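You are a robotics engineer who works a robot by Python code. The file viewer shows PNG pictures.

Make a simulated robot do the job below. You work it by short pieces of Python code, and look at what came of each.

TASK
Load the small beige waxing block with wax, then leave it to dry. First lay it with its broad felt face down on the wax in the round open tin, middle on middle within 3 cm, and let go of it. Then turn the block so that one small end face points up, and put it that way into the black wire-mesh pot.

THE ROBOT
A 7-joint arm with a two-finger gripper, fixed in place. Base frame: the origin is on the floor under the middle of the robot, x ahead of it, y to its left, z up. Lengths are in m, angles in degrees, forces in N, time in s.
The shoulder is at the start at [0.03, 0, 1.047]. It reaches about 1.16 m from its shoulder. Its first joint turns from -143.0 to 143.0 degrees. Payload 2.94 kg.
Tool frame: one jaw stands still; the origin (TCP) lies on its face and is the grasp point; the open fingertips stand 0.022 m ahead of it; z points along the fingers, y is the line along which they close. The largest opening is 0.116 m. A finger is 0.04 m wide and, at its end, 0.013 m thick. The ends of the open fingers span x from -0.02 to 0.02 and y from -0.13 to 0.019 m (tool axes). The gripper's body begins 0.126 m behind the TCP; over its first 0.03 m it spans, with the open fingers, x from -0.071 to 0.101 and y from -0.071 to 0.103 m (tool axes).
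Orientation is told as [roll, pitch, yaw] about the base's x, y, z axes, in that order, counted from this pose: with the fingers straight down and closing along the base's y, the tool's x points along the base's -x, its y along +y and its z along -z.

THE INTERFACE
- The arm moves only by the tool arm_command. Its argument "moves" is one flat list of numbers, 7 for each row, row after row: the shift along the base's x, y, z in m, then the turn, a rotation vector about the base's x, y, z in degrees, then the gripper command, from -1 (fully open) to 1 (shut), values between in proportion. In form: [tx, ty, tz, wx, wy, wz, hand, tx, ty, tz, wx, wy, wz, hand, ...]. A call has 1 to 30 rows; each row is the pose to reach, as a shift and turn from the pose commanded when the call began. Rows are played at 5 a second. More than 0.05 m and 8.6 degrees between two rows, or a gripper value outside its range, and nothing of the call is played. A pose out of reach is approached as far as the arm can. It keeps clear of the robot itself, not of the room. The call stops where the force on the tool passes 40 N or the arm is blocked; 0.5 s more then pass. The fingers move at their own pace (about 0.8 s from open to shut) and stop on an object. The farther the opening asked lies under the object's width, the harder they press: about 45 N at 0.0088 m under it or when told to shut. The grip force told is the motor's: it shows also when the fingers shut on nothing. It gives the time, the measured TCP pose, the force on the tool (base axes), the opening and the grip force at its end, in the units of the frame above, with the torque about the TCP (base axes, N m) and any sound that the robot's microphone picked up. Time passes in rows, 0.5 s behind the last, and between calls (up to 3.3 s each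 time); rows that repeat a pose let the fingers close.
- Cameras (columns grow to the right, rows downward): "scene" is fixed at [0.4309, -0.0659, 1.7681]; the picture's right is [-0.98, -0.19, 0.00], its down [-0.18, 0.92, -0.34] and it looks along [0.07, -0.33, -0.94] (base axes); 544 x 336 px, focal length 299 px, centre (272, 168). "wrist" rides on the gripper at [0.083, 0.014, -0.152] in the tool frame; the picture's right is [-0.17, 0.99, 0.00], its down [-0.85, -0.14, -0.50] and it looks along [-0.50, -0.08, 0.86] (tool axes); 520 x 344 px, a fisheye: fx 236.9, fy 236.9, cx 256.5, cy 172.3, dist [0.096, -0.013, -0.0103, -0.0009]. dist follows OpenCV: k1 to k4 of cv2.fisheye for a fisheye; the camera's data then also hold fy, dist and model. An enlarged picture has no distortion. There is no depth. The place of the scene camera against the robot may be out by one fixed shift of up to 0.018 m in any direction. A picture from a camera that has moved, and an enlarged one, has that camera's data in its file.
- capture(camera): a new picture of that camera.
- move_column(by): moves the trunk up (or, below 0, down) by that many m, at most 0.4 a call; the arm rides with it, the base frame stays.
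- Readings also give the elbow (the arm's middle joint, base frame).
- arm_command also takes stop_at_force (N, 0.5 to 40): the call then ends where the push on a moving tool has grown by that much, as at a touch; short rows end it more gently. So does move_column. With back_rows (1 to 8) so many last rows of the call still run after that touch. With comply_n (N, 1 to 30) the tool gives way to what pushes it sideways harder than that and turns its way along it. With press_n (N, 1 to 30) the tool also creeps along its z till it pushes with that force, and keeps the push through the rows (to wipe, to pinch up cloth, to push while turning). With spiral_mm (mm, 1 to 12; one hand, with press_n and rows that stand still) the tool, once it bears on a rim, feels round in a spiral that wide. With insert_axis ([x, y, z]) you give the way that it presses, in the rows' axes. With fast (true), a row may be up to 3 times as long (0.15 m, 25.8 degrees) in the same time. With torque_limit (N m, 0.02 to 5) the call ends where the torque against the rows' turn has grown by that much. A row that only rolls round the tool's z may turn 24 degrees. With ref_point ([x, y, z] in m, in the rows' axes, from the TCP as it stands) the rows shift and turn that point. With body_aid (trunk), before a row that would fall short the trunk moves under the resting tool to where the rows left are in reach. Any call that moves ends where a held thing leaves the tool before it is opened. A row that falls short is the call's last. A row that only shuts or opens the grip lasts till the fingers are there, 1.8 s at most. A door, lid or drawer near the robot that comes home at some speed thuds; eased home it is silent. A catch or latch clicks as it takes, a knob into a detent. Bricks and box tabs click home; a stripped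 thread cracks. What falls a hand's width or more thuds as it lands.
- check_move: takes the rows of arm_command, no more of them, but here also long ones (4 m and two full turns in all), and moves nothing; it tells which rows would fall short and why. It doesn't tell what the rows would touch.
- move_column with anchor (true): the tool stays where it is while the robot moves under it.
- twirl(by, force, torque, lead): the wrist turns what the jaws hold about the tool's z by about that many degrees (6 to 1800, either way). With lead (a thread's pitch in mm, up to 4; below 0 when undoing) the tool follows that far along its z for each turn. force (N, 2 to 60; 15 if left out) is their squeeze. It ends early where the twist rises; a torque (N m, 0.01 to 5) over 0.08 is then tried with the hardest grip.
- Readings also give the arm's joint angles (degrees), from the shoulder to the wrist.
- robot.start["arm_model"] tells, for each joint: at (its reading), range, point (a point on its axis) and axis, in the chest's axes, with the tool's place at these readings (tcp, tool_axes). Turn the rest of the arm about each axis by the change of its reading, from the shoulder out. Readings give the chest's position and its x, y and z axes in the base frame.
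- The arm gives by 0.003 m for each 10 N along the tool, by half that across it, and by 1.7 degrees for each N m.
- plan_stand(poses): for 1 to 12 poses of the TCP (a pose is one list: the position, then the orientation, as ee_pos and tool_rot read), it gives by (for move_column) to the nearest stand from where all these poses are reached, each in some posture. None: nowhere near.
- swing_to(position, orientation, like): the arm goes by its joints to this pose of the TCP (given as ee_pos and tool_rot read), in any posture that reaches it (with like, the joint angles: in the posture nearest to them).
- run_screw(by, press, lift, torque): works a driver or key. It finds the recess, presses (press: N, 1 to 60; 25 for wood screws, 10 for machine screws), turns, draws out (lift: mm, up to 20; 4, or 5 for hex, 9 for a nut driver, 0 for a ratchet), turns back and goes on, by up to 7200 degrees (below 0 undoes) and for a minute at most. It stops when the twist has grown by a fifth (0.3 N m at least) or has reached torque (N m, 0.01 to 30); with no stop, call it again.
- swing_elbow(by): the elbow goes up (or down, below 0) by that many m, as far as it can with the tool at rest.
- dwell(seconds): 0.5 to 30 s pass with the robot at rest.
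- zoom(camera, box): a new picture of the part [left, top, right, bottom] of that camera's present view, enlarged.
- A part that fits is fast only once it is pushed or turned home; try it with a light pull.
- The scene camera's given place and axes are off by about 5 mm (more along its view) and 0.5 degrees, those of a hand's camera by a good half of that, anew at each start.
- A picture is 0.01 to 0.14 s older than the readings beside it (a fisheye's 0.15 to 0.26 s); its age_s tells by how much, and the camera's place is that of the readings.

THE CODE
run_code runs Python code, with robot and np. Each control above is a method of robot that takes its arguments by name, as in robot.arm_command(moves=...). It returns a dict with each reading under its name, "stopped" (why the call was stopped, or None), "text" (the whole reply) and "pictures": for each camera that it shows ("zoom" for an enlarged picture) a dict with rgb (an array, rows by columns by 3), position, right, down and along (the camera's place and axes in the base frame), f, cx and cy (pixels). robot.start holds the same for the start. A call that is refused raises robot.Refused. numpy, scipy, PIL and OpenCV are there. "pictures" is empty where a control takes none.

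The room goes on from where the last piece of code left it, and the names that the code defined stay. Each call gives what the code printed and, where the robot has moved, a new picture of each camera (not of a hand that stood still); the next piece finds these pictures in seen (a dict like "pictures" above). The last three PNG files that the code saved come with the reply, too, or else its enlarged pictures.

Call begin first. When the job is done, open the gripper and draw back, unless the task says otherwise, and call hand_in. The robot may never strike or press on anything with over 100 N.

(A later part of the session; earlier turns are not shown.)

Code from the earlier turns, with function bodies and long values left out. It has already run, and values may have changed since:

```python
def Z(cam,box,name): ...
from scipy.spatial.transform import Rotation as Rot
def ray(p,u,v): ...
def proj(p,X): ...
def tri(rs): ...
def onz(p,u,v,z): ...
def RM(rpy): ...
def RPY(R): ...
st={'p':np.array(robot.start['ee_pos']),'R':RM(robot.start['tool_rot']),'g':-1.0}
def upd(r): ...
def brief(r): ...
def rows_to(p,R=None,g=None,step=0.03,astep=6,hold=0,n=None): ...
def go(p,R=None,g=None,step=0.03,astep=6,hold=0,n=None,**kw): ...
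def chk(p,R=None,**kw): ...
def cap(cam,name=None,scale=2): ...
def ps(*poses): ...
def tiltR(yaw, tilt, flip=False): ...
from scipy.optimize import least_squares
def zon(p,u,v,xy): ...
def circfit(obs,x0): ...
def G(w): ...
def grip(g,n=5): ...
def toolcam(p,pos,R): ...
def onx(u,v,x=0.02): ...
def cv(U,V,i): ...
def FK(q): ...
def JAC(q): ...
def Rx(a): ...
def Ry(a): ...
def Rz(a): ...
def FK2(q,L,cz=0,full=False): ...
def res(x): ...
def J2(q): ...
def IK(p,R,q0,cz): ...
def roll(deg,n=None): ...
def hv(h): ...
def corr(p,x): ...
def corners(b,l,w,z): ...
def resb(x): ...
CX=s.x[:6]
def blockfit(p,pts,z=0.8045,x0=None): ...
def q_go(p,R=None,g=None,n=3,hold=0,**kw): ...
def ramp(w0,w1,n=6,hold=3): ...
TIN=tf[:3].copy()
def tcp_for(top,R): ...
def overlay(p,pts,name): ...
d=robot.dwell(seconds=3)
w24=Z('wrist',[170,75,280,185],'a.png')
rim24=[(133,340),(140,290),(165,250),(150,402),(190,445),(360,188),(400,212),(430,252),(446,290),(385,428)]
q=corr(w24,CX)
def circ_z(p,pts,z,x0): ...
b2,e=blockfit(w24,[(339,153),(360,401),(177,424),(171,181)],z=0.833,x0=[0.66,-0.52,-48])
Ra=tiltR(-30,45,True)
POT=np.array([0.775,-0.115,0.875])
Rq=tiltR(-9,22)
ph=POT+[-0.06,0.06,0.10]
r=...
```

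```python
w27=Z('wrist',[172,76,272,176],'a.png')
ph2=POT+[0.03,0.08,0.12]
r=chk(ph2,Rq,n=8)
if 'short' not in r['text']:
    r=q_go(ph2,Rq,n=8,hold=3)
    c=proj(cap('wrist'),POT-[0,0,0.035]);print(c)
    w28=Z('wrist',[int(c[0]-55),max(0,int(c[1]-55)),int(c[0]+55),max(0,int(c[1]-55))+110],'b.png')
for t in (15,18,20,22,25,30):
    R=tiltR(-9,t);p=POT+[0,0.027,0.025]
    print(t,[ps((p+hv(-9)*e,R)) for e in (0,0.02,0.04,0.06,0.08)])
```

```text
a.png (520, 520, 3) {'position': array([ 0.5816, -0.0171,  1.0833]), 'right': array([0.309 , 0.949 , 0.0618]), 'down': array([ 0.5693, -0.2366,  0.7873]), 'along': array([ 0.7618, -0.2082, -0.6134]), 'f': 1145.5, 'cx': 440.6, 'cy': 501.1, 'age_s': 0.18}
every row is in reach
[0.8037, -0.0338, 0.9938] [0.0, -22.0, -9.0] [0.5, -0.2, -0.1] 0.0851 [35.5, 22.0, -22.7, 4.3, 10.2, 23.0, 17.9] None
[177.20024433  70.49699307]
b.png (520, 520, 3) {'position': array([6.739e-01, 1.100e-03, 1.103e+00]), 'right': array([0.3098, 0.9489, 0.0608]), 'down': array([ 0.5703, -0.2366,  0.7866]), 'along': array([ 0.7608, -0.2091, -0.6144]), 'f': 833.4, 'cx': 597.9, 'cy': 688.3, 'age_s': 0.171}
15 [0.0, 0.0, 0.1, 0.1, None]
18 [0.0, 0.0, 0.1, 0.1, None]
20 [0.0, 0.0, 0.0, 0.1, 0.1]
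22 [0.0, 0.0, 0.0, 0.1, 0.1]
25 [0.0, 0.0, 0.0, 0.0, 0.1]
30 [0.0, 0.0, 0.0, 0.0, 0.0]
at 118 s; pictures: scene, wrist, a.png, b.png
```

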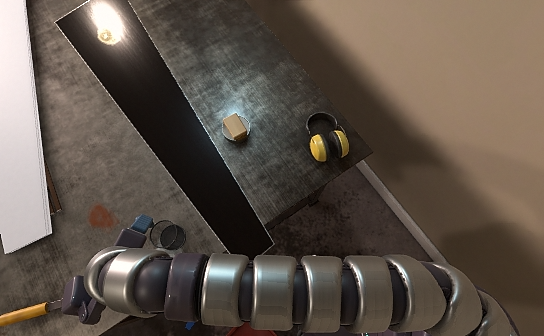

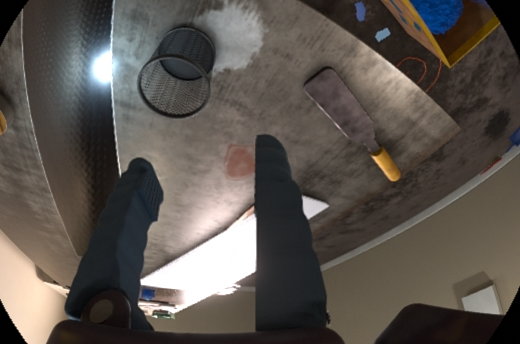

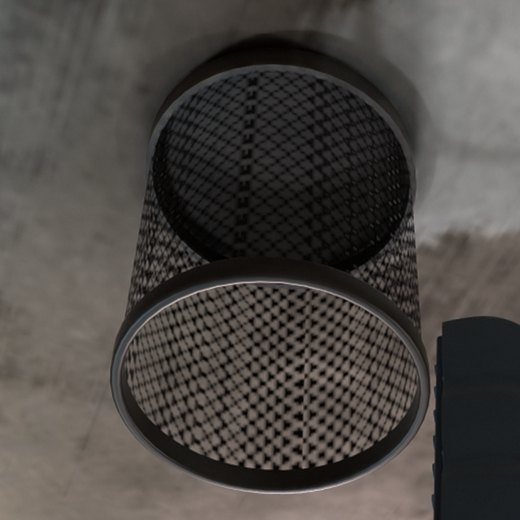

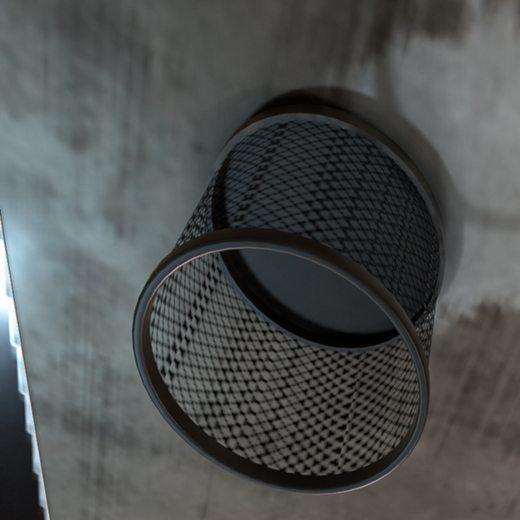

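```python
rim27=[(114,375),(125,415),(165,462),(220,486),(275,491),(335,481),(390,452),(420,415),(426,380),(405,330),(350,294),(270,279),(200,287),(145,320)]
rim28=[(136,335),(150,385),(190,438),(250,477),(320,491),(380,474),(415,435),(425,390),(410,335),(370,285),(310,252),(245,242),(185,258),(148,295)]
pf,e=circfit([(corr(w27,CX),rim27),(corr(w28,CX),rim28)],[0.775,-0.115,0.875,0.04]);print('rim',pf.round(4),e)
b27=[(152,165),(165,115),(210,80),(270,66),(340,80),(392,122),(412,180)]
b28=[(218,170),(245,130),(300,115),(360,130),(410,178),(440,250),(410,330),(350,348),(290,332)]
b28.remove((410,330))
print('base ring top',circfit([(corr(w27,CX),b27),(corr(w28,CX),b28)],[0.775,-0.115,0.79,0.04]))
print('outer near bottom',onz(corr(w27,CX),275,47,0.780))
print('floor edge',[np.linalg.norm(onz(corr(w28,CX),300,318,z)[:2]-pf[:2]).round(4) for z in (0.78,0.783,0.786)])
print('inner',[np.linalg.norm(onz(corr(w27,CX),*c,pf[2])[:2]-pf[:2]).round(4) for c in [(120,375),(420,385),(270,283),(275,487)]])
print('outer',[np.linalg.norm(onz(corr(w27,CX),*c,pf[2]-0.002)[:2]-pf[:2]).round(4) for c in [(110,375),(430,385)]])
```

```text
rim [ 0.7775 -0.1158  0.8736  0.0402] 0.0015127149267822812
base ring top (array([ 0.77786292, -0.11598205,  0.78408721,  0.04021662]), np.float64(0.0019025901108416648))
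outer near bottom [ 0.73709453 -0.09907668  0.78      ]
floor edge [np.float64(0.0361), np.float64(0.0343), np.float64(0.0324)]
inner [np.float64(0.0385), np.float64(0.0391), np.float64(0.0388), np.float64(0.0383)]
outer [np.float64(0.0412), np.float64(0.0418)]
at 118 s; pictures: none, as the robot has not moved
```

```python
POT=np.array([0.7775,-0.1158,0.8736])
Ru=tiltR(-32,50)
r=chk([0.66,-0.40,1.02],Ru,n=16)
if 'short' not in r['text']:
    r=q_go([0.66,-0.40,1.02],Ru,n=16,hold=1)
    r=robot.move_column(by=-0.10,anchor=True);upd(r);brief(r)
    r=roll(180)
```

```text
every row is in reach
[0.6589, -0.3999, 1.0178] [-0.1, -50.3, -32.0] [0.6, -0.4, -0.4] 0.0851 [21.8, 12.5, 14.5, 25.1, 34.2, -4.9, -56.0] None
{'time_s': 124.0, 'stopped': None, 'ee_pos': [0.6605, -0.4002, 1.0201], 'tool_rot': [-0.1, -50.3, -32.1], 'ft_force': [0.7, 0.9, 1.0], 'ft_torque': [-0.01, 0.02, 0.02], 'gripper_width': 0.0851, 'gripper_force': 0.1, 'joint angles': [36.7, 10.1, -4.6, 23.7, 50.8, 2.1, -44.5], 'elbow': [0.3125, -0.165, 1.3429]}
every row is in reach
{'time_s': 129.6, 'stopped': None, 'ee_pos': [0.659, -0.3992, 1.0184], 'tool_rot': [0.3, 50.2, 148.2], 'ft_force': [-0.3, -0.1, -0.1], 'ft_torque': [-0.03, 0.03, -0.03], 'gripper_width': 0.0851, 'gripper_force': 0.1, 'joint angles': [45.2, 9.6, -14.0, 23.2, 80.0, 4.8, 120.0], 'elbow': [0.3258, -0.1415, 1.3343]}
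["joints allow a turn about the tool's z of: [50.0, -360.0]"]
at 130 s; pictures: scene, wrist
```

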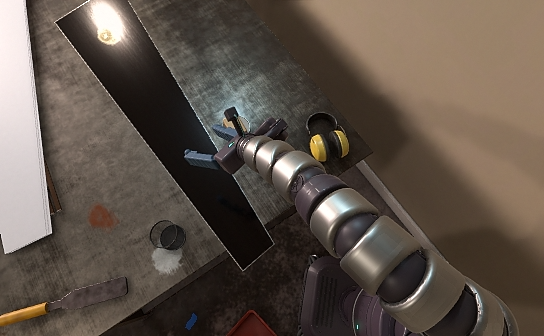

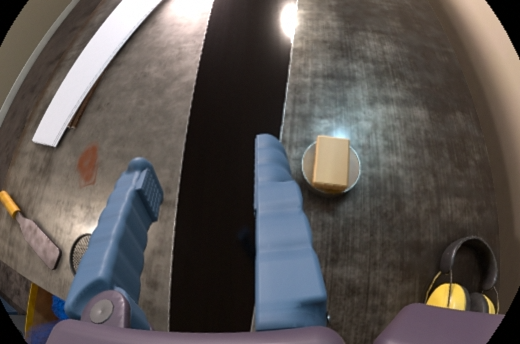

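```python
B=np.array([0.6631,-0.5254,0.833]);hb=-48.5
Rg=tiltR(hb,70,True)
pg=np.array([B[0],B[1],0.839])+Rg[:,1]*0.027-hv(hb)*0.044
pre=pg+Rg[:,1]*0.011-hv(hb)*0.015+[0,0,0.06]
m=rows_to(pre,Rg,n=14)+rows_to(pg,Rg,n=1)
c=robot.check_move(moves=m);print(c['text'])
if 'short' not in c['text']:
    r=q_go(pre,Rg,n=16,hold=2)
    print(r['elbow'],r['chest position'])
    w29=Z('wrist',[160,110,300,270],'a.png')
    z13=Z('scene',[205,90,365,210],'b.png')
```

```text
every row is in reach
[0.5952, -0.5063, 0.9003] [0.3, 70.2, 131.7] [0.4, 0.2, -0.2] 0.0857 [15.2, 15.0, 36.7, 26.4, -11.4, -17.5, 135.3] None
[0.2464, -0.2854, 1.1682] [0.0009, -0.0018, 1.0258]
a.png (520, 520, 3) {'position': array([ 0.5096, -0.4291,  1.0323]), 'right': array([-0.7767, -0.6104, -0.1556]), 'down': array([-0.3985,  0.6674, -0.629 ]), 'along': array([ 0.4877, -0.4266, -0.7617]), 'f': 714.2, 'cx': 349.3, 'cy': 198.9, 'age_s': 0.195}
b.png (336, 544, 3) {'position': array([ 0.4309, -0.0659,  1.7681]), 'right': array([-0.9809, -0.1946,  0.    ]), 'down': array([-0.1833,  0.9242, -0.335 ]), 'along': array([ 0.0652, -0.3286, -0.9422]), 'f': 838.3, 'cx': 235.6, 'cy': 218.4, 'age_s': 0.05}
at 134 s; pictures: scene, wrist, a.png, b.png
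```

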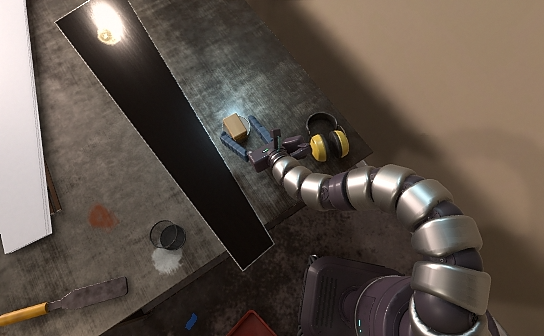

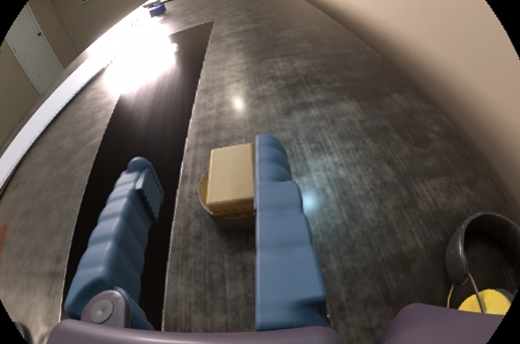

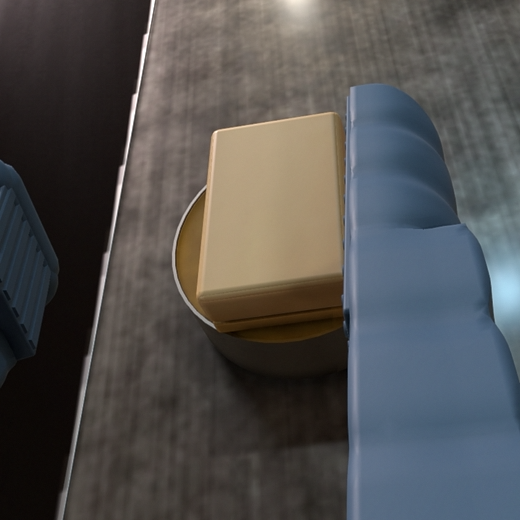

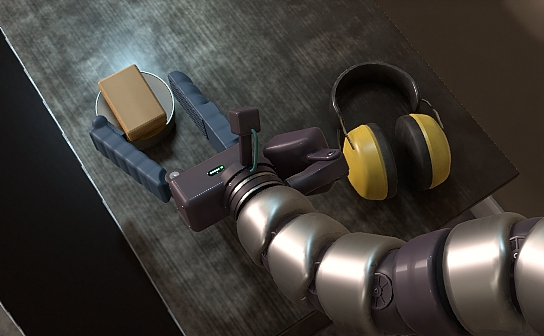

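```python
print(blockfit(w29,[(339,114),None,(198,296),(213,131)],z=0.833,x0=[0.66,-0.52,-48]))
z14=Z('scene',[255,120,335,180],'a.png')
zs=dict(z13);zs['position']=z13['position']+np.array([0.012,0,0])
upd(st['last'])
tc=toolcam(zs,st['p'],st['R'])
for uv in [(347,165),(340,150),(320,130),(275,135),(310,195),(340,180),(175,175),(195,230),(175,72)]:
    o,d=ray(tc,*uv)
    out=[]
    for x in (0.02,-0.03):
        X=o+d*(x-o[0])/d[0]; out.append((X.round(3).tolist(),(pg+Rg[:,1]*0.011+Rg@X).round(3).tolist()))
    print(uv,out)
```

```text
(array([  0.667 ,  -0.5281, -49.358 ]), np.float64(0.0015))
a.png (336, 544, 3) {'position': array([ 0.4309, -0.0659,  1.7681]), 'right': array([-0.9809, -0.1946,  0.    ]), 'down': array([-0.1833,  0.9242, -0.335 ]), 'along': array([ 0.0652, -0.3286, -0.9422]), 'f': 1676.6, 'cx': 143.2, 'cy': 268.8, 'age_s': 0.05}
(347, 165) [([0.02, 0.087, -0.22], [0.408, -0.425, 0.933]), ([-0.03, 0.107, -0.183], [0.405, -0.452, 0.873])]
(340, 150) [([0.02, 0.092, -0.199], [0.417, -0.444, 0.926]), ([-0.03, 0.112, -0.161], [0.415, -0.471, 0.866])]
(320, 130) [([0.02, 0.09, -0.163], [0.441, -0.468, 0.914]), ([-0.03, 0.111, -0.122], [0.44, -0.497, 0.853])]
(275, 135) [([0.02, 0.049, -0.14], [0.486, -0.457, 0.906]), ([-0.03, 0.066, -0.097], [0.489, -0.485, 0.844])]
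(310, 195) [([0.02, 0.037, -0.23], [0.439, -0.385, 0.937]), ([-0.03, 0.053, -0.194], [0.438, -0.408, 0.877])]
(340, 180) [([0.02, 0.071, -0.232], [0.413, -0.406, 0.937]), ([-0.03, 0.089, -0.196], [0.41, -0.431, 0.878])]
(175, 175) [([0.02, -0.063, -0.124], [0.58, -0.394, 0.9]), ([-0.03, -0.054, -0.08], [0.59, -0.418, 0.838])]
(195, 230) [([0.02, -0.078, -0.2], [0.544, -0.331, 0.926]), ([-0.03, -0.07, -0.161], [0.551, -0.35, 0.866])]
(175, 72) [([0.02, 0.005, 0.016], [0.616, -0.537, 0.852]), ([-0.03, 0.019, 0.071], [0.628, -0.572, 0.787])]
at 134 s; pictures: a.png
```

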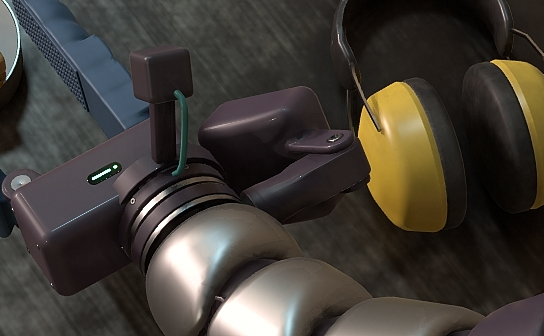

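```python
for dz in (0.045,0.03,0.02,0.01):
    r=q_go(pg+Rg[:,1]*0.011-hv(hb)*0.015+[0,0,dz],Rg,n=3,stop_at_force=4)
    if r['stopped']:break
w30=Z('wrist',[150,90,300,250],'a.png')
z15=Z('scene',[205,95,345,195],'b.png')
```

```text
[0.5956, -0.5069, 0.8845] [-0.3, 69.7, 131.1] [0.2, -0.7, 0.1] 0.0851 [17.4, 16.4, 32.7, 26.6, -10.3, -18.1, 142.2] None
[0.5965, -0.5063, 0.8685] [-0.3, 69.7, 131.1] [0.1, 0.1, 0.4] 0.0851 [16.4, 17.2, 33.0, 26.3, -12.0, -18.3, 144.4] None
[0.5962, -0.5069, 0.8566] [0.4, 69.8, 131.7] [0.2, -1.2, -0.3] 0.0851 [15.7, 17.8, 33.2, 26.1, -13.2, -18.6, 145.9] None
[0.595, -0.5066, 0.8486] [-0.7, 70.2, 130.8] [-1.2, -0.2, -0.2] 0.0851 [19.2, 18.5, 28.9, 26.7, -11.2, -19.5, 151.0] None
a.png (520, 520, 3) {'position': array([ 0.5088, -0.4297,  0.9799]), 'right': array([-0.7757, -0.6104, -0.1604]), 'down': array([-0.3951,  0.6679, -0.6307]), 'along': array([ 0.492 , -0.4259, -0.7593]), 'f': 710.2, 'cx': 365.5, 'cy': 267.8, 'age_s': 0.185}
b.png (336, 544, 3) {'position': array([ 0.4309, -0.0659,  1.7681]), 'right': array([-0.9809, -0.1946,  0.    ]), 'down': array([-0.1833,  0.9242, -0.335 ]), 'along': array([ 0.0652, -0.3286, -0.9422]), 'f': 1006.0, 'cx': 261.9, 'cy': 245.3, 'age_s': 0.04}
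at 139 s; pictures: scene, wrist, a.png, b.png
```

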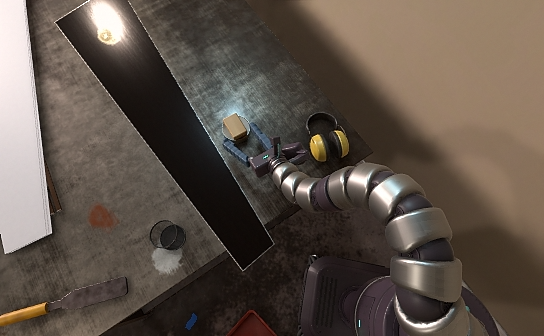

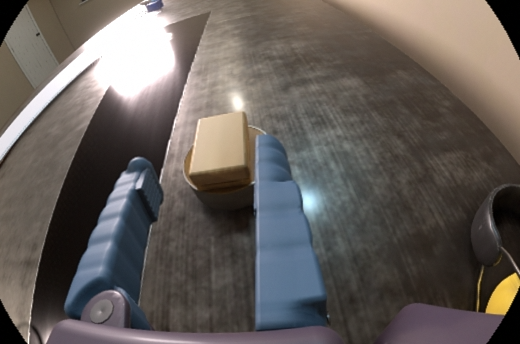

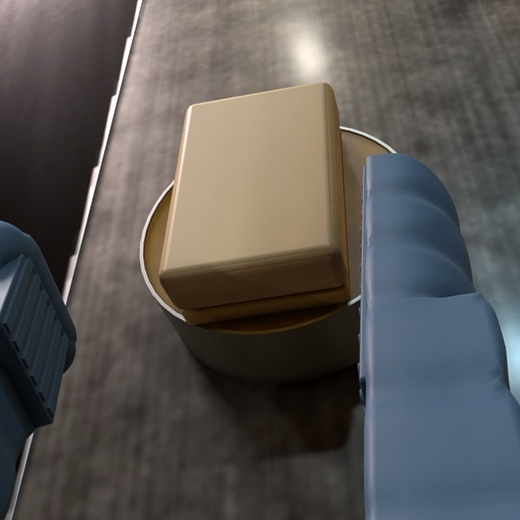

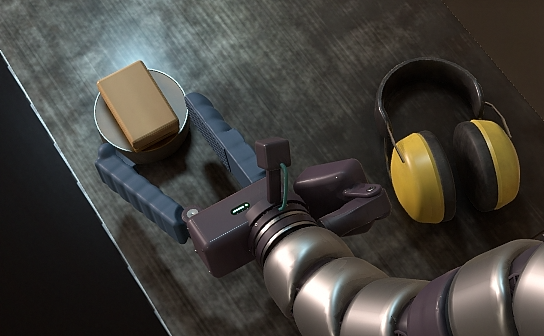

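```python
pts30=[(329,84),(335,249),(161,272),(189,106)]
for z in (0.832,0.833,0.834,0.835,0.836): print(z,blockfit(w30,pts30,z=z,x0=[0.66,-0.52,-48]))
rim30=[(141,255),(148,220),(172,185),(158,297),(183,318),(345,129),(375,139),(395,152),(352,302)]
for z in (0.809,0.811,0.813): print(z,circ_z(corr(w30,CX),rim30,z,[0.66,-0.52,0.05]))
print(circfit([(corr(w30,CX),rim30),(corr(w24,CX),rim24)],[0.66,-0.52,0.81,0.05]))
for a,b in zip(pts30,[(339,153),(360,401),(177,424),(171,181)]): print(tri([ray(corr(w30,CX),*a),ray(corr(w24,CX),*b)]))
print(st['last']['ee_pos'],pg)
```

```text
0.832 (array([  0.6669,  -0.5288, -48.929 ]), np.float64(0.001))
0.833 (array([  0.6659,  -0.5282, -48.9266]), np.float64(0.0009))
0.834 (array([  0.6648,  -0.5275, -48.9265]), np.float64(0.001))
0.835 (array([  0.6638,  -0.5269, -48.9264]), np.float64(0.0013))
0.836 (array([  0.6627,  -0.5262, -48.9261]), np.float64(0.0017))
0.809 (array([ 0.6651, -0.5299,  0.0496]), np.float64(0.0004))
0.811 (array([ 0.6633, -0.5288,  0.0491]), np.float64(0.0004))
0.813 (array([ 0.6615, -0.5276,  0.0485]), np.float64(0.0004))
(array([ 0.66009816, -0.52654455,  0.8144644 ,  0.04841629]), np.float64(0.0009291277748861987))
(array([ 0.6681303, -0.5711952,  0.8367413]), [0.0001, 0.0001])
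(array([ 0.61292636, -0.51012608,  0.84187097]), [0.0002, 0.0002])
(array([ 0.65037914, -0.47790033,  0.84247275]), [0.0005, 0.0005])
(array([ 0.70460502, -0.53645255,  0.83903658]), [0.0004, 0.0004])
[0.595, -0.5066, 0.8486] [ 0.61372291 -0.51033669  0.839     ]
at 139 s; pictures: none, as the robot has not moved
```

```python
B=np.array([0.6655,-0.528,0.8335]);hb=-48.9
Rg=tiltR(hb,70,True)
pg=np.array([B[0],B[1],0.8395])+Rg[:,1]*0.027-hv(hb)*0.042
for p in (pg+Rg[:,1]*0.009-hv(hb)*0.01+[0,0,0.005],pg+Rg[:,1]*0.008+[0,0,0.002],pg+Rg[:,1]*0.002):
    r=q_go(p,Rg,n=3,hold=1,stop_at_force=3)
    if r['stopped']:break
print(pg)
w31=Z('wrist',[150,90,300,250],'a.png')
z16=Z('scene',[211,108,271,153],'b.png')
```

```text
[0.6056, -0.5126, 0.8451] [-0.7, 70.2, 130.8] [0.3, 0.7, -0.4] 0.0851 [17.1, 19.0, 28.9, 25.7, -10.7, -18.8, 152.8] None
[0.6127, -0.5204, 0.842] [-0.6, 70.1, 130.3] [0.6, -0.3, 0.6] 0.0851 [15.2, 19.5, 28.9, 24.6, -9.7, -18.1, 154.4] None
[0.6154, -0.5135, 0.8385] [0.5, 69.8, 131.4] [-0.2, -0.2, -0.6] 0.0851 [14.3, 19.6, 28.7, 24.5, -8.2, -18.0, 153.9] None
[ 0.61754403 -0.51409947  0.8395    ]
a.png (520, 520, 3) {'position': array([ 0.5316, -0.4365,  0.971 ]), 'right': array([-0.7826, -0.6033, -0.1533]), 'down': array([-0.3959,  0.6724, -0.6254]), 'along': array([ 0.4804, -0.4287, -0.7652]), 'f': 710.2, 'cx': 365.5, 'cy': 267.8, 'age_s': 0.195}
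b.png (336, 544, 3) {'position': array([ 0.4309, -0.0659,  1.7681]), 'right': array([-0.9809, -0.1946,  0.    ]), 'down': array([-0.1833,  0.9242, -0.335 ]), 'along': array([ 0.0652, -0.3286, -0.9422]), 'f': 2235.5, 'cx': 503.5, 'cy': 448.0, 'age_s': 0.05}
at 143 s; pictures: scene, wrist, a.png, b.png
```

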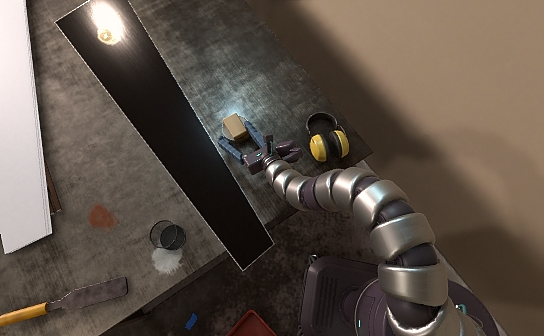

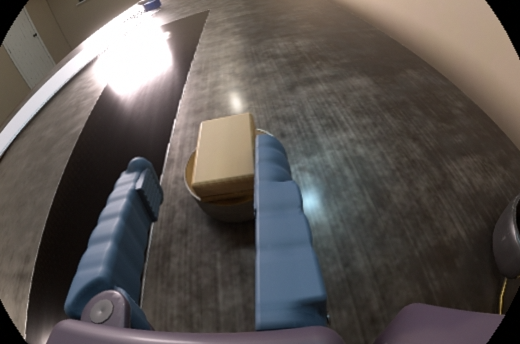

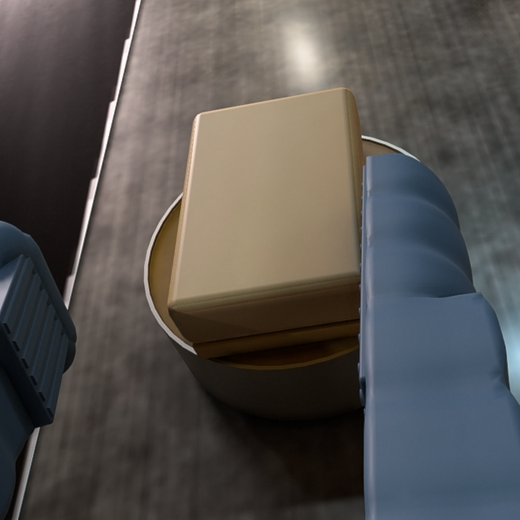

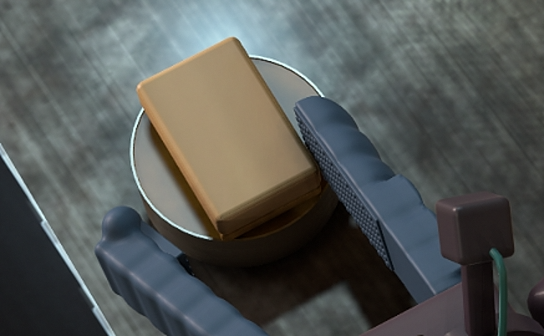

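```python
b,e=blockfit(w31,[(349,89),None,(169,305),(198,114)],z=0.8335,x0=[0.66,-0.52,-48]);print(b,e)
pp=np.array(st['last']['ee_pos']);print('along,lat',(pp-[b[0],b[1],0])@hv(b[2]),(pp-[b[0],b[1],0])@hv(b[2]-90))
r=ramp(0.085,0.061,5,2)
w32=Z('wrist',[150,90,300,250],'a.png')
z17=Z('scene',[216,112,266,148],'b.png')
```

```text
[  0.6654  -0.5258 -49.2344] 0.0007
along,lat -0.04196416248658937 0.02983787973028799
{'time_s': 145.0, 'stopped': None, 'ee_pos': [0.6157, -0.5132, 0.8381], 'tool_rot': [0.3, 69.8, 131.2], 'ft_force': [0.6, 0.6, 0.3], 'ft_torque': [-0.01, -0.02, 0.0], 'gripper_width': 0.0606, 'gripper_force': 0.0, 'joint angles': [14.2, 19.6, 28.8, 24.5, -8.4, -18.1, 154.1], 'elbow': [0.3094, -0.2756, 1.1384]}
['mean force: [-0.01, -0.06, 0.05]', "joints allow a turn about the tool's z of: [20.0, -360.0]"]
a.png (520, 520, 3) {'position': array([ 0.5314, -0.4358,  0.9692]), 'right': array([-0.7824, -0.6034, -0.1545]), 'down': array([-0.3939,  0.6715, -0.6277]), 'along': array([ 0.4824, -0.4302, -0.763 ]), 'f': 710.2, 'cx': 365.5, 'cy': 267.8, 'age_s': 0.167}
b.png (336, 544, 3) {'position': array([ 0.4309, -0.0659,  1.7681]), 'right': array([-0.9809, -0.1946,  0.    ]), 'down': array([-0.1833,  0.9242, -0.335 ]), 'along': array([ 0.0652, -0.3286, -0.9422]), 'f': 2794.3, 'cx': 561.3, 'cy': 522.7, 'age_s': 0.022}
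at 145 s; pictures: scene, wrist, a.png, b.png
```

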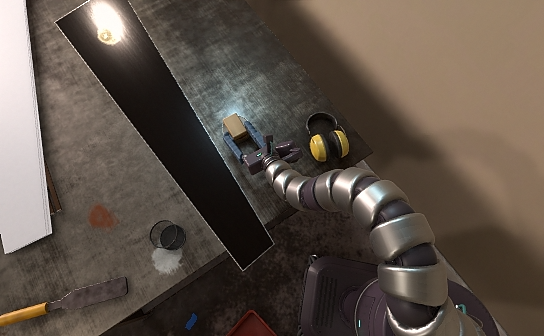

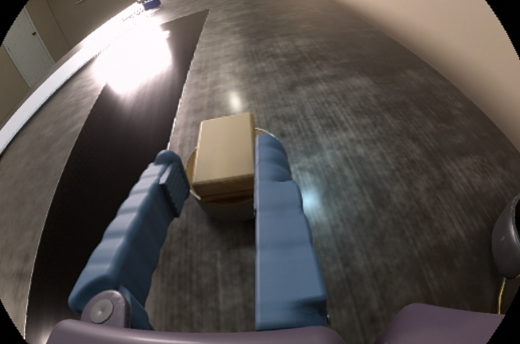

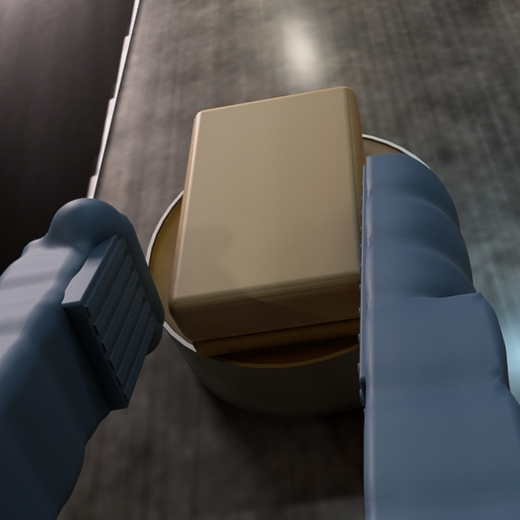

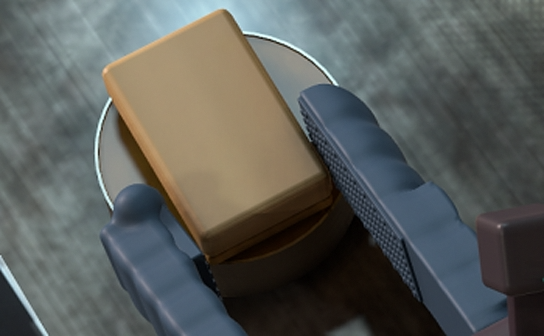

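```python
pp=np.array(st['last']['ee_pos']);RR=RM(st['last']['tool_rot'])
tc=toolcam(corr(w32,CX),pp,RR)
def ony(uv,y):
    o,d=ray(tc,*uv);return o+d*(y-o[1])/d[1]
for y in (-0.0606,-0.057):
  for nm,uv in [('pad front low',(163,322)),('pad front up',(121,236)),('pad back up',(82,305)),('pad back low',(128,407))]:
    X=ony(uv,y);Wd=pp+RR@X;print(y,nm,X.round(4),'along from near end',((Wd-[b[0],b[1],0])@hv(b[2])+0.0415).round(4),'z',Wd[2].round(4))
for uv in [(169,305),(183,336),(198,114)]:
    print(uv,ony(uv,-0.0565).round(4))
```

```text
-0.0606 pad front low [-0.0123 -0.0606  0.0084] along from near end 0.003 z 0.8235
-0.0606 pad front up [ 0.0172 -0.0606  0.0036] along from near end 0.0087 z 0.8529
-0.0606 pad back up [ 0.0158 -0.0606 -0.0255] along from near end -0.0191 z 0.8617
-0.0606 pad back low [-0.0132 -0.0606 -0.0253] along from near end -0.0289 z 0.8343
-0.057 pad front low [-0.0075 -0.057   0.0006] along from near end -0.0026 z 0.8307
-0.057 pad front up [ 0.0206 -0.057  -0.004 ] along from near end 0.0028 z 0.8587
-0.057 pad back up [ 0.0193 -0.057  -0.0316] along from near end -0.0237 z 0.867
-0.057 pad back low [-0.0084 -0.057  -0.0314] along from near end -0.033 z 0.841
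(169, 305) [-0.0062 -0.0565  0.0067]
(183, 336) [-0.0177 -0.0565  0.0082]
(198, 114) [ 0.022  -0.0565  0.0826]
at 145 s; pictures: none, as the robot has not moved
```

```python
upd(st['last'])
B=np.array([b[0],b[1],0.8335]);hb=-49.1
Rg=tiltR(hb,70,True)
pg=np.array([B[0],B[1],0.8365])+Rg[:,1]*0.0295-hv(hb)*0.036
r=q_go(pg,Rg,n=4,hold=1,stop_at_force=3)
print(pg)
pp=np.array(r['ee_pos']);print('along,lat',(pp-B)@hv(hb),(pp-B)@hv(hb-90))
w33=Z('wrist',[150,90,300,250],'a.png')
```

```text
[0.6204, -0.52, 0.8376] [0.3, 69.8, 131.2] [0.1, 0.2, -0.3] 0.0606 [13.4, 19.9, 28.7, 23.9, -8.3, -17.6, 155.3] None
[ 0.61953165 -0.51790413  0.8365    ]
along,lat -0.033847286738452644 0.03021590939298322
a.png (520, 520, 3) {'position': array([ 0.5351, -0.4408,  0.9686]), 'right': array([-0.7826, -0.603 , -0.1547]), 'down': array([-0.3941,  0.6723, -0.6267]), 'along': array([ 0.482 , -0.4295, -0.7638]), 'f': 710.2, 'cx': 365.5, 'cy': 267.8, 'age_s': 0.17}
at 146 s; pictures: scene, wrist, a.png
```

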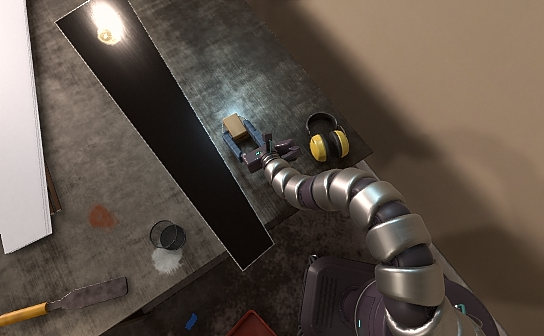

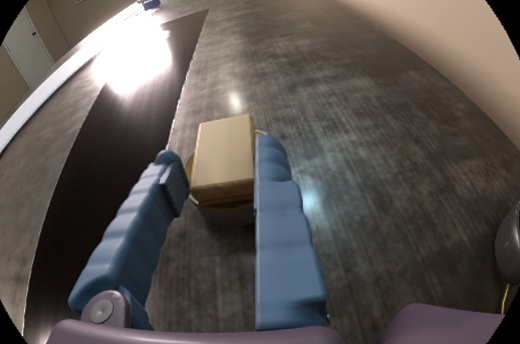

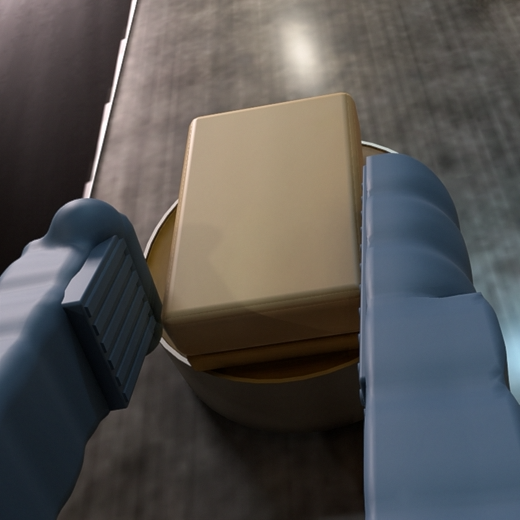

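```python
dv=-hv(hb)*0.0015-Rg[:,1]*0.002+np.array([0,0,-0.001])
r=robot.arm_command(moves=[float(x) for x in list(dv)+[0,0,0,st['g']]]*3,stop_at_force=3);upd(r);brief(r)
r=ramp(0.061,0.044,4,4)
pp=np.array(r['ee_pos']);print('along,lat',(pp-B)@hv(hb),(pp-B)@hv(hb-90))
w34=Z('wrist',[150,90,300,250],'a.png')
z18=Z('scene',[216,112,266,148],'b.png')
```

```text
{'time_s': 147.0, 'stopped': None, 'ee_pos': [0.6201, -0.5176, 0.8368], 'tool_rot': [0.3, 69.8, 131.2], 'ft_force': [-0.6, -0.3, -0.4], 'ft_torque': [-0.02, 0.0, 0.0], 'gripper_width': 0.0606, 'gripper_force': 0.1, 'joint angles': [13.3, 20.0, 28.7, 24.0, -8.2, -17.7, 155.2], 'elbow': [0.3154, -0.2723, 1.1344]}
['mean force: [0.29, 0.09, 0.04]', "joints allow a turn about the tool's z of: [20.0, -360.0]"]
{'time_s': 149.2, 'stopped': None, 'ee_pos': [0.62, -0.5177, 0.8367], 'tool_rot': [-0.6, 70.2, 130.3], 'ft_force': [1.2, 0.2, 0.7], 'ft_torque': [-0.04, -0.11, 0.02], 'gripper_width': 0.0535, 'gripper_force': 43.8, 'joint angles': [13.4, 20.0, 28.7, 24.0, -8.8, -17.9, 155.9], 'elbow': [0.3142, -0.2701, 1.1378]}
['mean force: [0.21, -0.07, 0.41]', "joints allow a turn about the tool's z of: [20.0, -360.0]"]
along,lat -0.035847646043025094 0.029012346909100383
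a.png (520, 520, 3) {'position': array([ 0.5338, -0.4401,  0.9661]), 'right': array([-0.7817, -0.6029, -0.1594]), 'down': array([-0.3889,  0.6712, -0.6311]), 'along': array([ 0.4875, -0.4313, -0.7592]), 'f': 710.2, 'cx': 365.5, 'cy': 267.8, 'age_s': 0.178}
b.png (336, 544, 3) {'position': array([ 0.4309, -0.0659,  1.7681]), 'right': array([-0.9809, -0.1946,  0.    ]), 'down': array([-0.1833,  0.9242, -0.335 ]), 'along': array([ 0.0652, -0.3286, -0.9422]), 'f': 2794.3, 'cx': 561.3, 'cy': 522.7, 'age_s': 0.033}
at 149 s; pictures: scene, wrist, a.png, b.png
```

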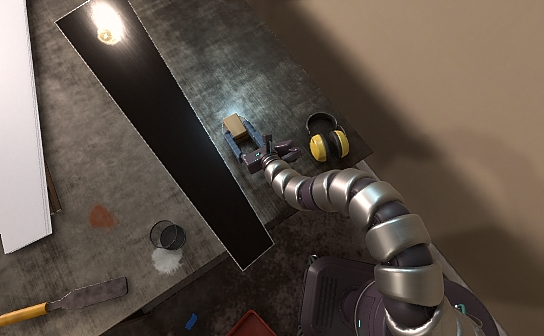

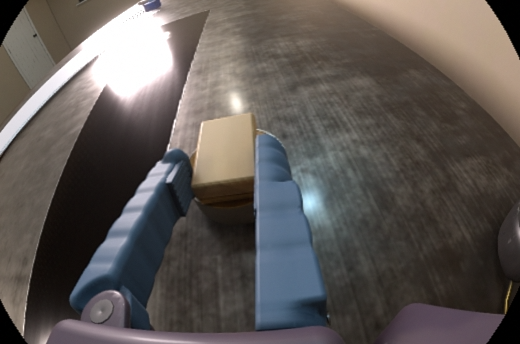

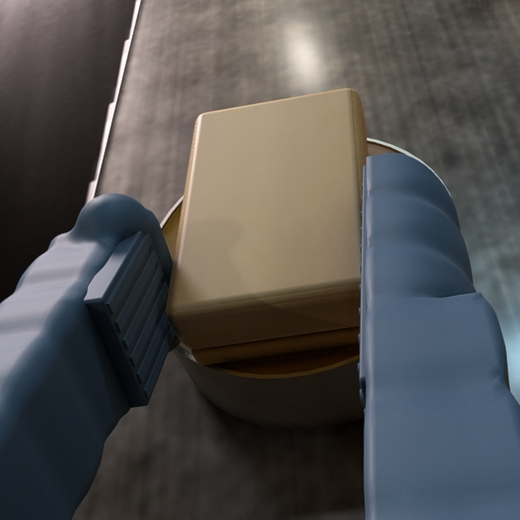

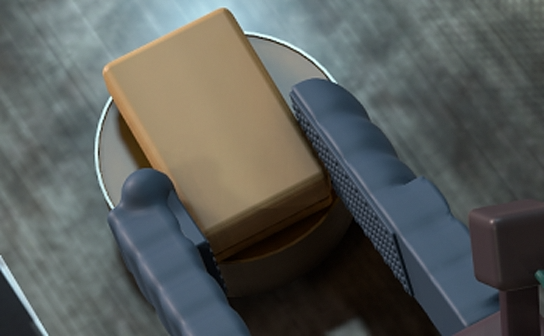

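```python
upd(st['last']);pgrip=st['p'].copy();Rgrip=st['R'].copy()
b,e=blockfit(w34,[(353,89),None,(168,311),(200,114)],z=0.8335,x0=[0.66,-0.52,-48]);print(b,e)
r=q_go(pgrip+[0,0,0.015],Rgrip,n=5,hold=2)
d=robot.dwell(seconds=2);brief(d)
w35=Z('wrist',[150,90,300,250],'a.png')
```

```text
[  0.6645  -0.5276 -49.4681] 0.0006
[0.6193, -0.5173, 0.8506] [-0.4, 70.1, 130.5] [-0.6, 0.3, -0.5] 0.0535 [14.2, 19.1, 28.8, 24.4, -7.6, -17.7, 153.2] None
{'time_s': 152.7, 'stopped': None, 'ee_pos': [0.6193, -0.5172, 0.8505], 'tool_rot': [-0.4, 70.1, 130.5], 'ft_force': [0.3, -0.3, -0.6], 'ft_torque': [0.02, 0.02, -0.01], 'gripper_width': 0.0535, 'gripper_force': 43.8, 'joint angles': [14.1, 19.1, 28.8, 24.4, -7.6, -17.7, 153.2], 'elbow': [0.3099, -0.2724, 1.1489]}
['mean force: [0.06, 0.01, -0.76]']
a.png (520, 520, 3) {'position': array([ 0.5331, -0.4371,  0.9822]), 'right': array([-0.7813, -0.6039, -0.1579]), 'down': array([-0.3911,  0.6708, -0.6301]), 'along': array([ 0.4864, -0.4305, -0.7602]), 'f': 710.2, 'cx': 365.5, 'cy': 267.8, 'age_s': 0.177}
at 153 s; pictures: scene, wrist, a.png
```

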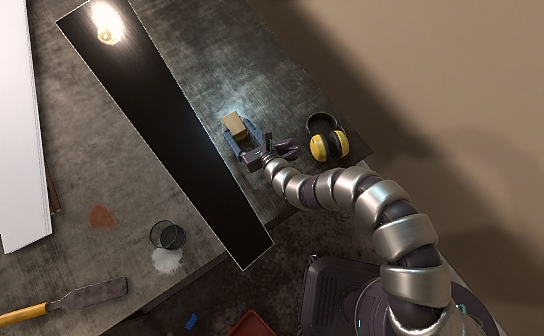

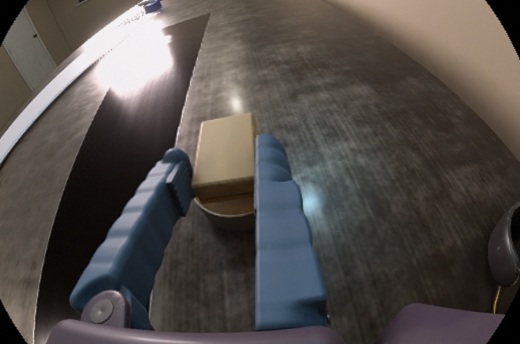

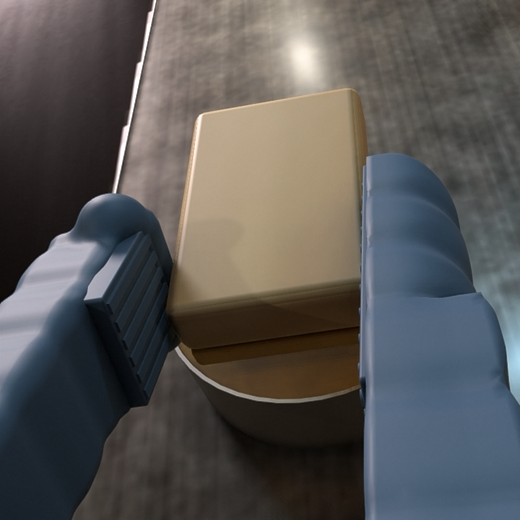

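```python
Bc=Rgrip.T@(np.array([b[0],b[1],0.8335-0.012])-pgrip);Bu=Rgrip.T@hv(b[2]);Bn=Rgrip.T@np.array([0,0,1.]);print(Bc,Bu,Bn)
r=q_go(pgrip+[0,0,0.09],Rgrip,n=8,hold=1)
Ra=tiltR(-32,45,True)
c=chk([0.66,-0.40,0.99],Ra,n=18)
if 'short' not in c['text']:
    r=q_go([0.66,-0.40,0.99],Ra,n=18,hold=2)
w36=Z('wrist',[150,90,300,250],'a.png')
```

```text
[-0.00199417 -0.02712212  0.03961961] [0.33873515 0.00580543 0.94086386] [ 0.94088077 -0.00354719 -0.33871935]
[0.6202, -0.5163, 0.9263] [-0.3, 70.1, 130.5] [1.0, -0.4, -0.1] 0.0535 [17.2, 15.5, 27.9, 25.6, -0.5, -16.5, 143.0] None
every row is in reach
[0.661, -0.4005, 0.9912] [-0.2, 45.0, 148.1] [0.4, -0.4, -0.1] 0.0535 [39.8, 11.8, -7.8, 22.8, 51.2, 3.5, 139.3] None
a.png (520, 520, 3) {'position': array([ 0.611 , -0.3854,  1.1571]), 'right': array([-0.6205, -0.7752, -0.1188]), 'down': array([-0.7381,  0.6284, -0.2455]), 'along': array([ 0.265 , -0.0647, -0.9621]), 'f': 710.2, 'cx': 365.5, 'cy': 267.8, 'age_s': 0.193}
at 159 s; pictures: scene, wrist, a.png
```

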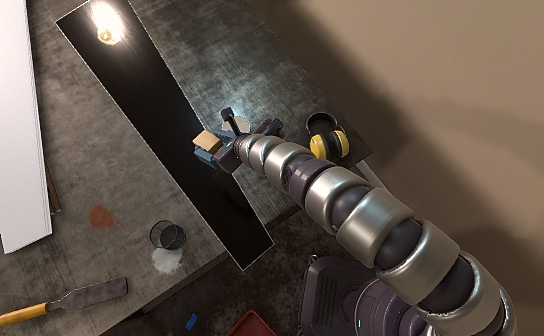

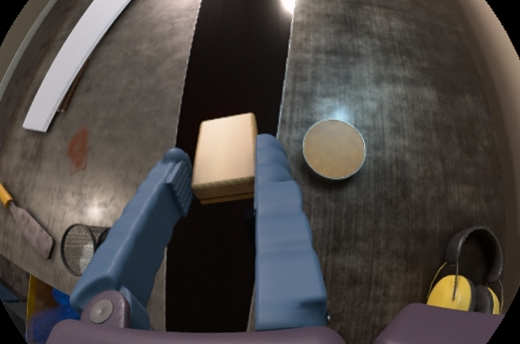

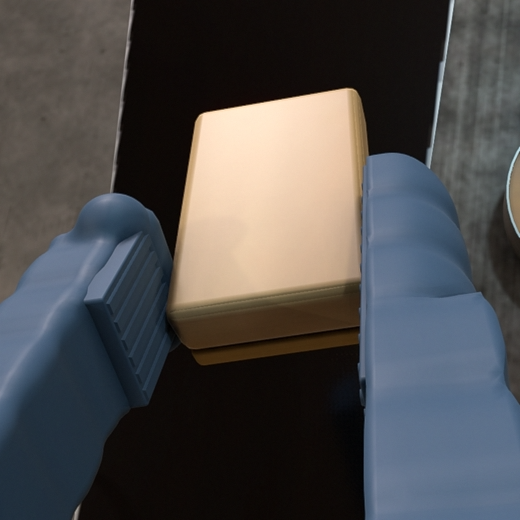

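```python
r=roll(-180,n=26)
r=robot.move_column(by=0.13,anchor=True);upd(r);brief(r);print(r['chest position'])
def upright(h):
    # tool orientation that puts the block's long axis straight down, closing axis level
    R=tiltR(h,20);u=R@Bu
    ax=np.cross(u,[0,0,-1.]);return Rot.from_rotvec(ax/np.linalg.norm(ax)*np.arcsin(np.linalg.norm(ax))).as_matrix()@R
Rq=upright(-9);print(RPY(Rq),Rq@Bu)
def tcp_pot(zbottom,off=(0,0)): return np.array([POT[0]+off[0],POT[1]+off[1],zbottom+0.0415])-Rq@Bc
ph=tcp_pot(POT[2]+0.045);print(ph,tcp_pot(POT[2]-0.05))
c=robot.check_move(moves=rows_to(ph,Rq,n=18)+rows_to(tcp_pot(POT[2]-0.055),Rq,n=1));print(c['text'])
```

```text
every row is in reach
{'time_s': 164.7, 'stopped': None, 'ee_pos': [0.6599, -0.4003, 0.9904], 'tool_rot': [0.0, -44.6, -31.6], 'ft_force': [-0.9, -0.1, -0.8], 'ft_torque': [0.07, 0.03, 0.05], 'gripper_width': 0.0535, 'gripper_force': 43.6, 'joint angles': [26.9, 11.9, 6.5, 22.7, -34.1, 3.2, 24.3], 'elbow': [0.319, -0.2041, 1.3472]}
["joints allow a turn about the tool's z of: [220.0, -210.0]"]
{'time_s': 167.3, 'stopped': None, 'ee_pos': [0.6613, -0.4005, 0.9898], 'tool_rot': [-0.3, -44.8, -31.5], 'ft_force': [0.7, -0.4, -0.7], 'ft_torque': [0.0, 0.03, 0.01], 'gripper_width': 0.0535, 'gripper_force': 43.8, 'joint angles': [39.2, 16.0, -8.2, 24.2, -21.0, -3.8, 31.6], 'elbow': [0.3717, -0.199, 1.3897]}
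[0.0006, -0.0024, 1.1535]
[ -0.35352899 -19.79983104  -8.87966593] [ 2.34711154e-17 -2.21056177e-18 -1.00000000e+00]
[ 0.76666698 -0.0864095   0.99654371] [ 0.76666698 -0.0864095   0.90154371]
every row is in reach
at 167 s; pictures: scene, wrist
```

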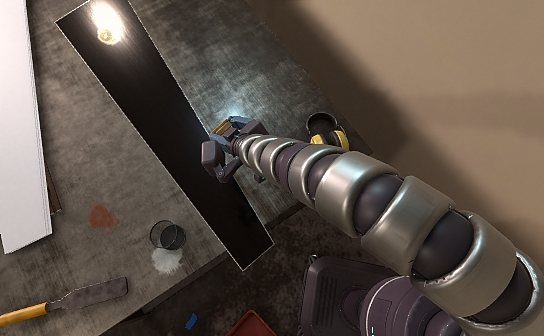

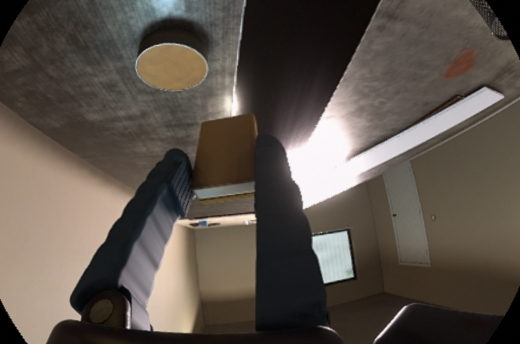

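```python
r=q_go(ph+[0,0,0.01],Rq,n=20,hold=2)
r=q_go(tcp_pot(POT[2]+0.025),Rq,n=5,hold=2)
w37=Z('wrist',[150,40,310,230],'a.png')
overlay(w37,[POT+0.0402*hv(a) for a in range(0,360,10)],'b.png')
z19=Z('scene',[105,185,215,275],'c.png')
```

```text
[0.7658, -0.0879, 1.0087] [-0.4, -20.0, -9.3] [-0.5, -1.3, -0.3] 0.0535 [-9.2, 19.0, 11.8, 13.0, -15.5, 16.5, 4.2] None
[0.7654, -0.0863, 0.977] [-0.5, -19.9, -8.7] [0.5, -0.7, -1.0] 0.0535 [-9.2, 19.8, 12.0, 13.3, -14.9, 15.3, 3.6] None
a.png (520, 520, 3) {'position': array([ 0.639 , -0.0516,  1.0919]), 'right': array([0.3055, 0.9509, 0.0494]), 'down': array([ 0.6018, -0.2329,  0.764 ]), 'along': array([ 0.7379, -0.2036, -0.6433]), 'f': 577.3, 'cx': 337.1, 'cy': 369.8, 'age_s': 0.167}
c.png (336, 544, 3) {'position': array([ 0.4309, -0.0659,  1.7681]), 'right': array([-0.9809, -0.1946,  0.    ]), 'down': array([-0.1833,  0.9242, -0.335 ]), 'along': array([ 0.0652, -0.3286, -0.9422]), 'f': 1117.7, 'cx': 690.1, 'cy': -63.5, 'age_s': 0.022}
at 175 s; pictures: scene, wrist, a.png, b.png, c.png
```

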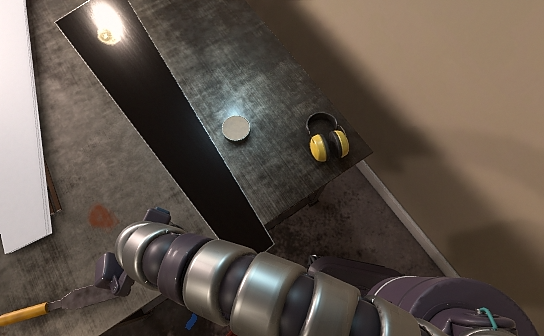

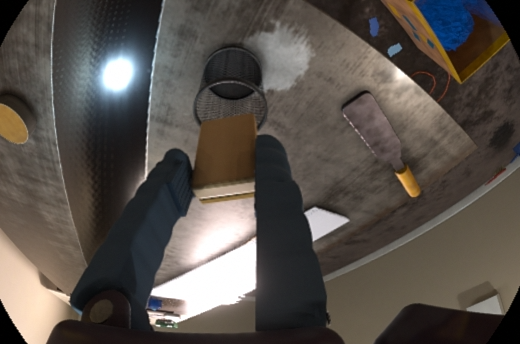

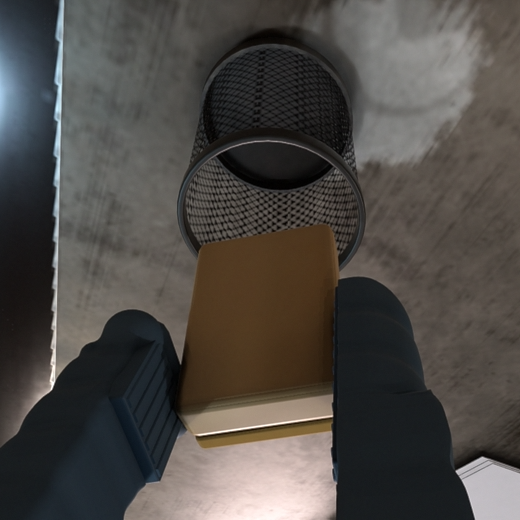

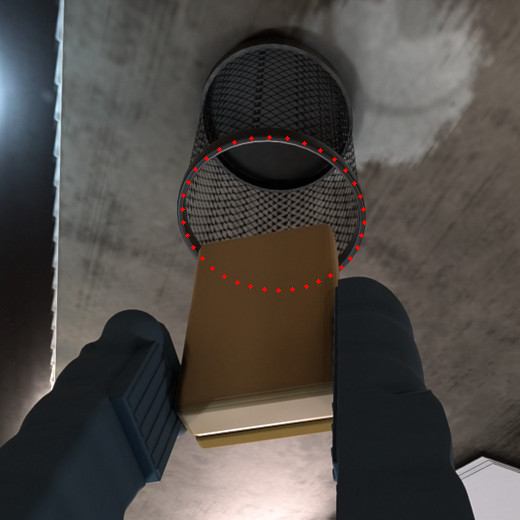

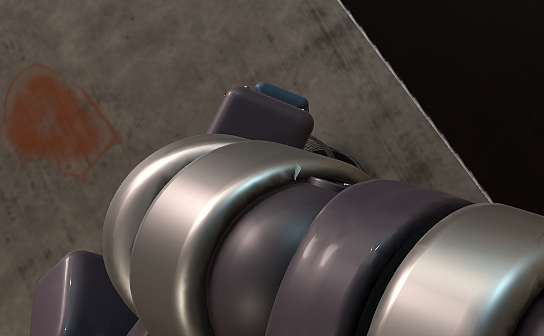

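```python
for zb in (0.012,0.0,-0.012,-0.024,-0.036):
    r=q_go(tcp_pot(POT[2]+zb),Rq,n=3,stop_at_force=3)
    if r['stopped']:break
w38=Z('wrist',[150,50,310,240],'a.png')
overlay(w38,[POT+0.0402*hv(a) for a in range(0,360,10)],'b.png')
```

```text
[0.7665, -0.0864, 0.9637] [-0.5, -19.9, -8.7] [0.2, 0.0, -0.5] 0.0535 [-9.2, 20.2, 12.0, 13.4, -14.7, 14.7, 3.5] None
[0.7669, -0.0858, 0.9514] [-0.4, -19.9, -8.7] [0.1, -0.3, -0.6] 0.0535 [-9.2, 20.6, 12.1, 13.4, -14.3, 14.3, 3.3] None
[0.7662, -0.0865, 0.9398] [-0.5, -19.8, -9.3] [-0.5, 0.4, -1.0] 0.0535 [-9.2, 20.9, 12.1, 13.5, -14.2, 14.0, 3.8] None
[0.7667, -0.0861, 0.9277] [-0.5, -19.5, -8.8] [-0.2, 0.5, -0.2] 0.0535 [-9.3, 21.4, 12.2, 13.4, -13.3, 13.7, 2.6] None
[0.7669, -0.0875, 0.9153] [-0.2, -19.9, -8.9] [0.4, 0.2, -0.7] 0.0535 [-9.3, 21.7, 12.3, 13.6, -13.0, 13.1, 2.4] None
a.png (520, 520, 3) {'position': array([ 0.6401, -0.0502,  1.0311]), 'right': array([0.3066, 0.9503, 0.054 ]), 'down': array([ 0.6003, -0.2372,  0.7637]), 'along': array([ 0.7386, -0.2018, -0.6433]), 'f': 583.6, 'cx': 336.8, 'cy': 340.7, 'age_s': 0.18}
at 180 s; pictures: scene, wrist, a.png, b.png
```

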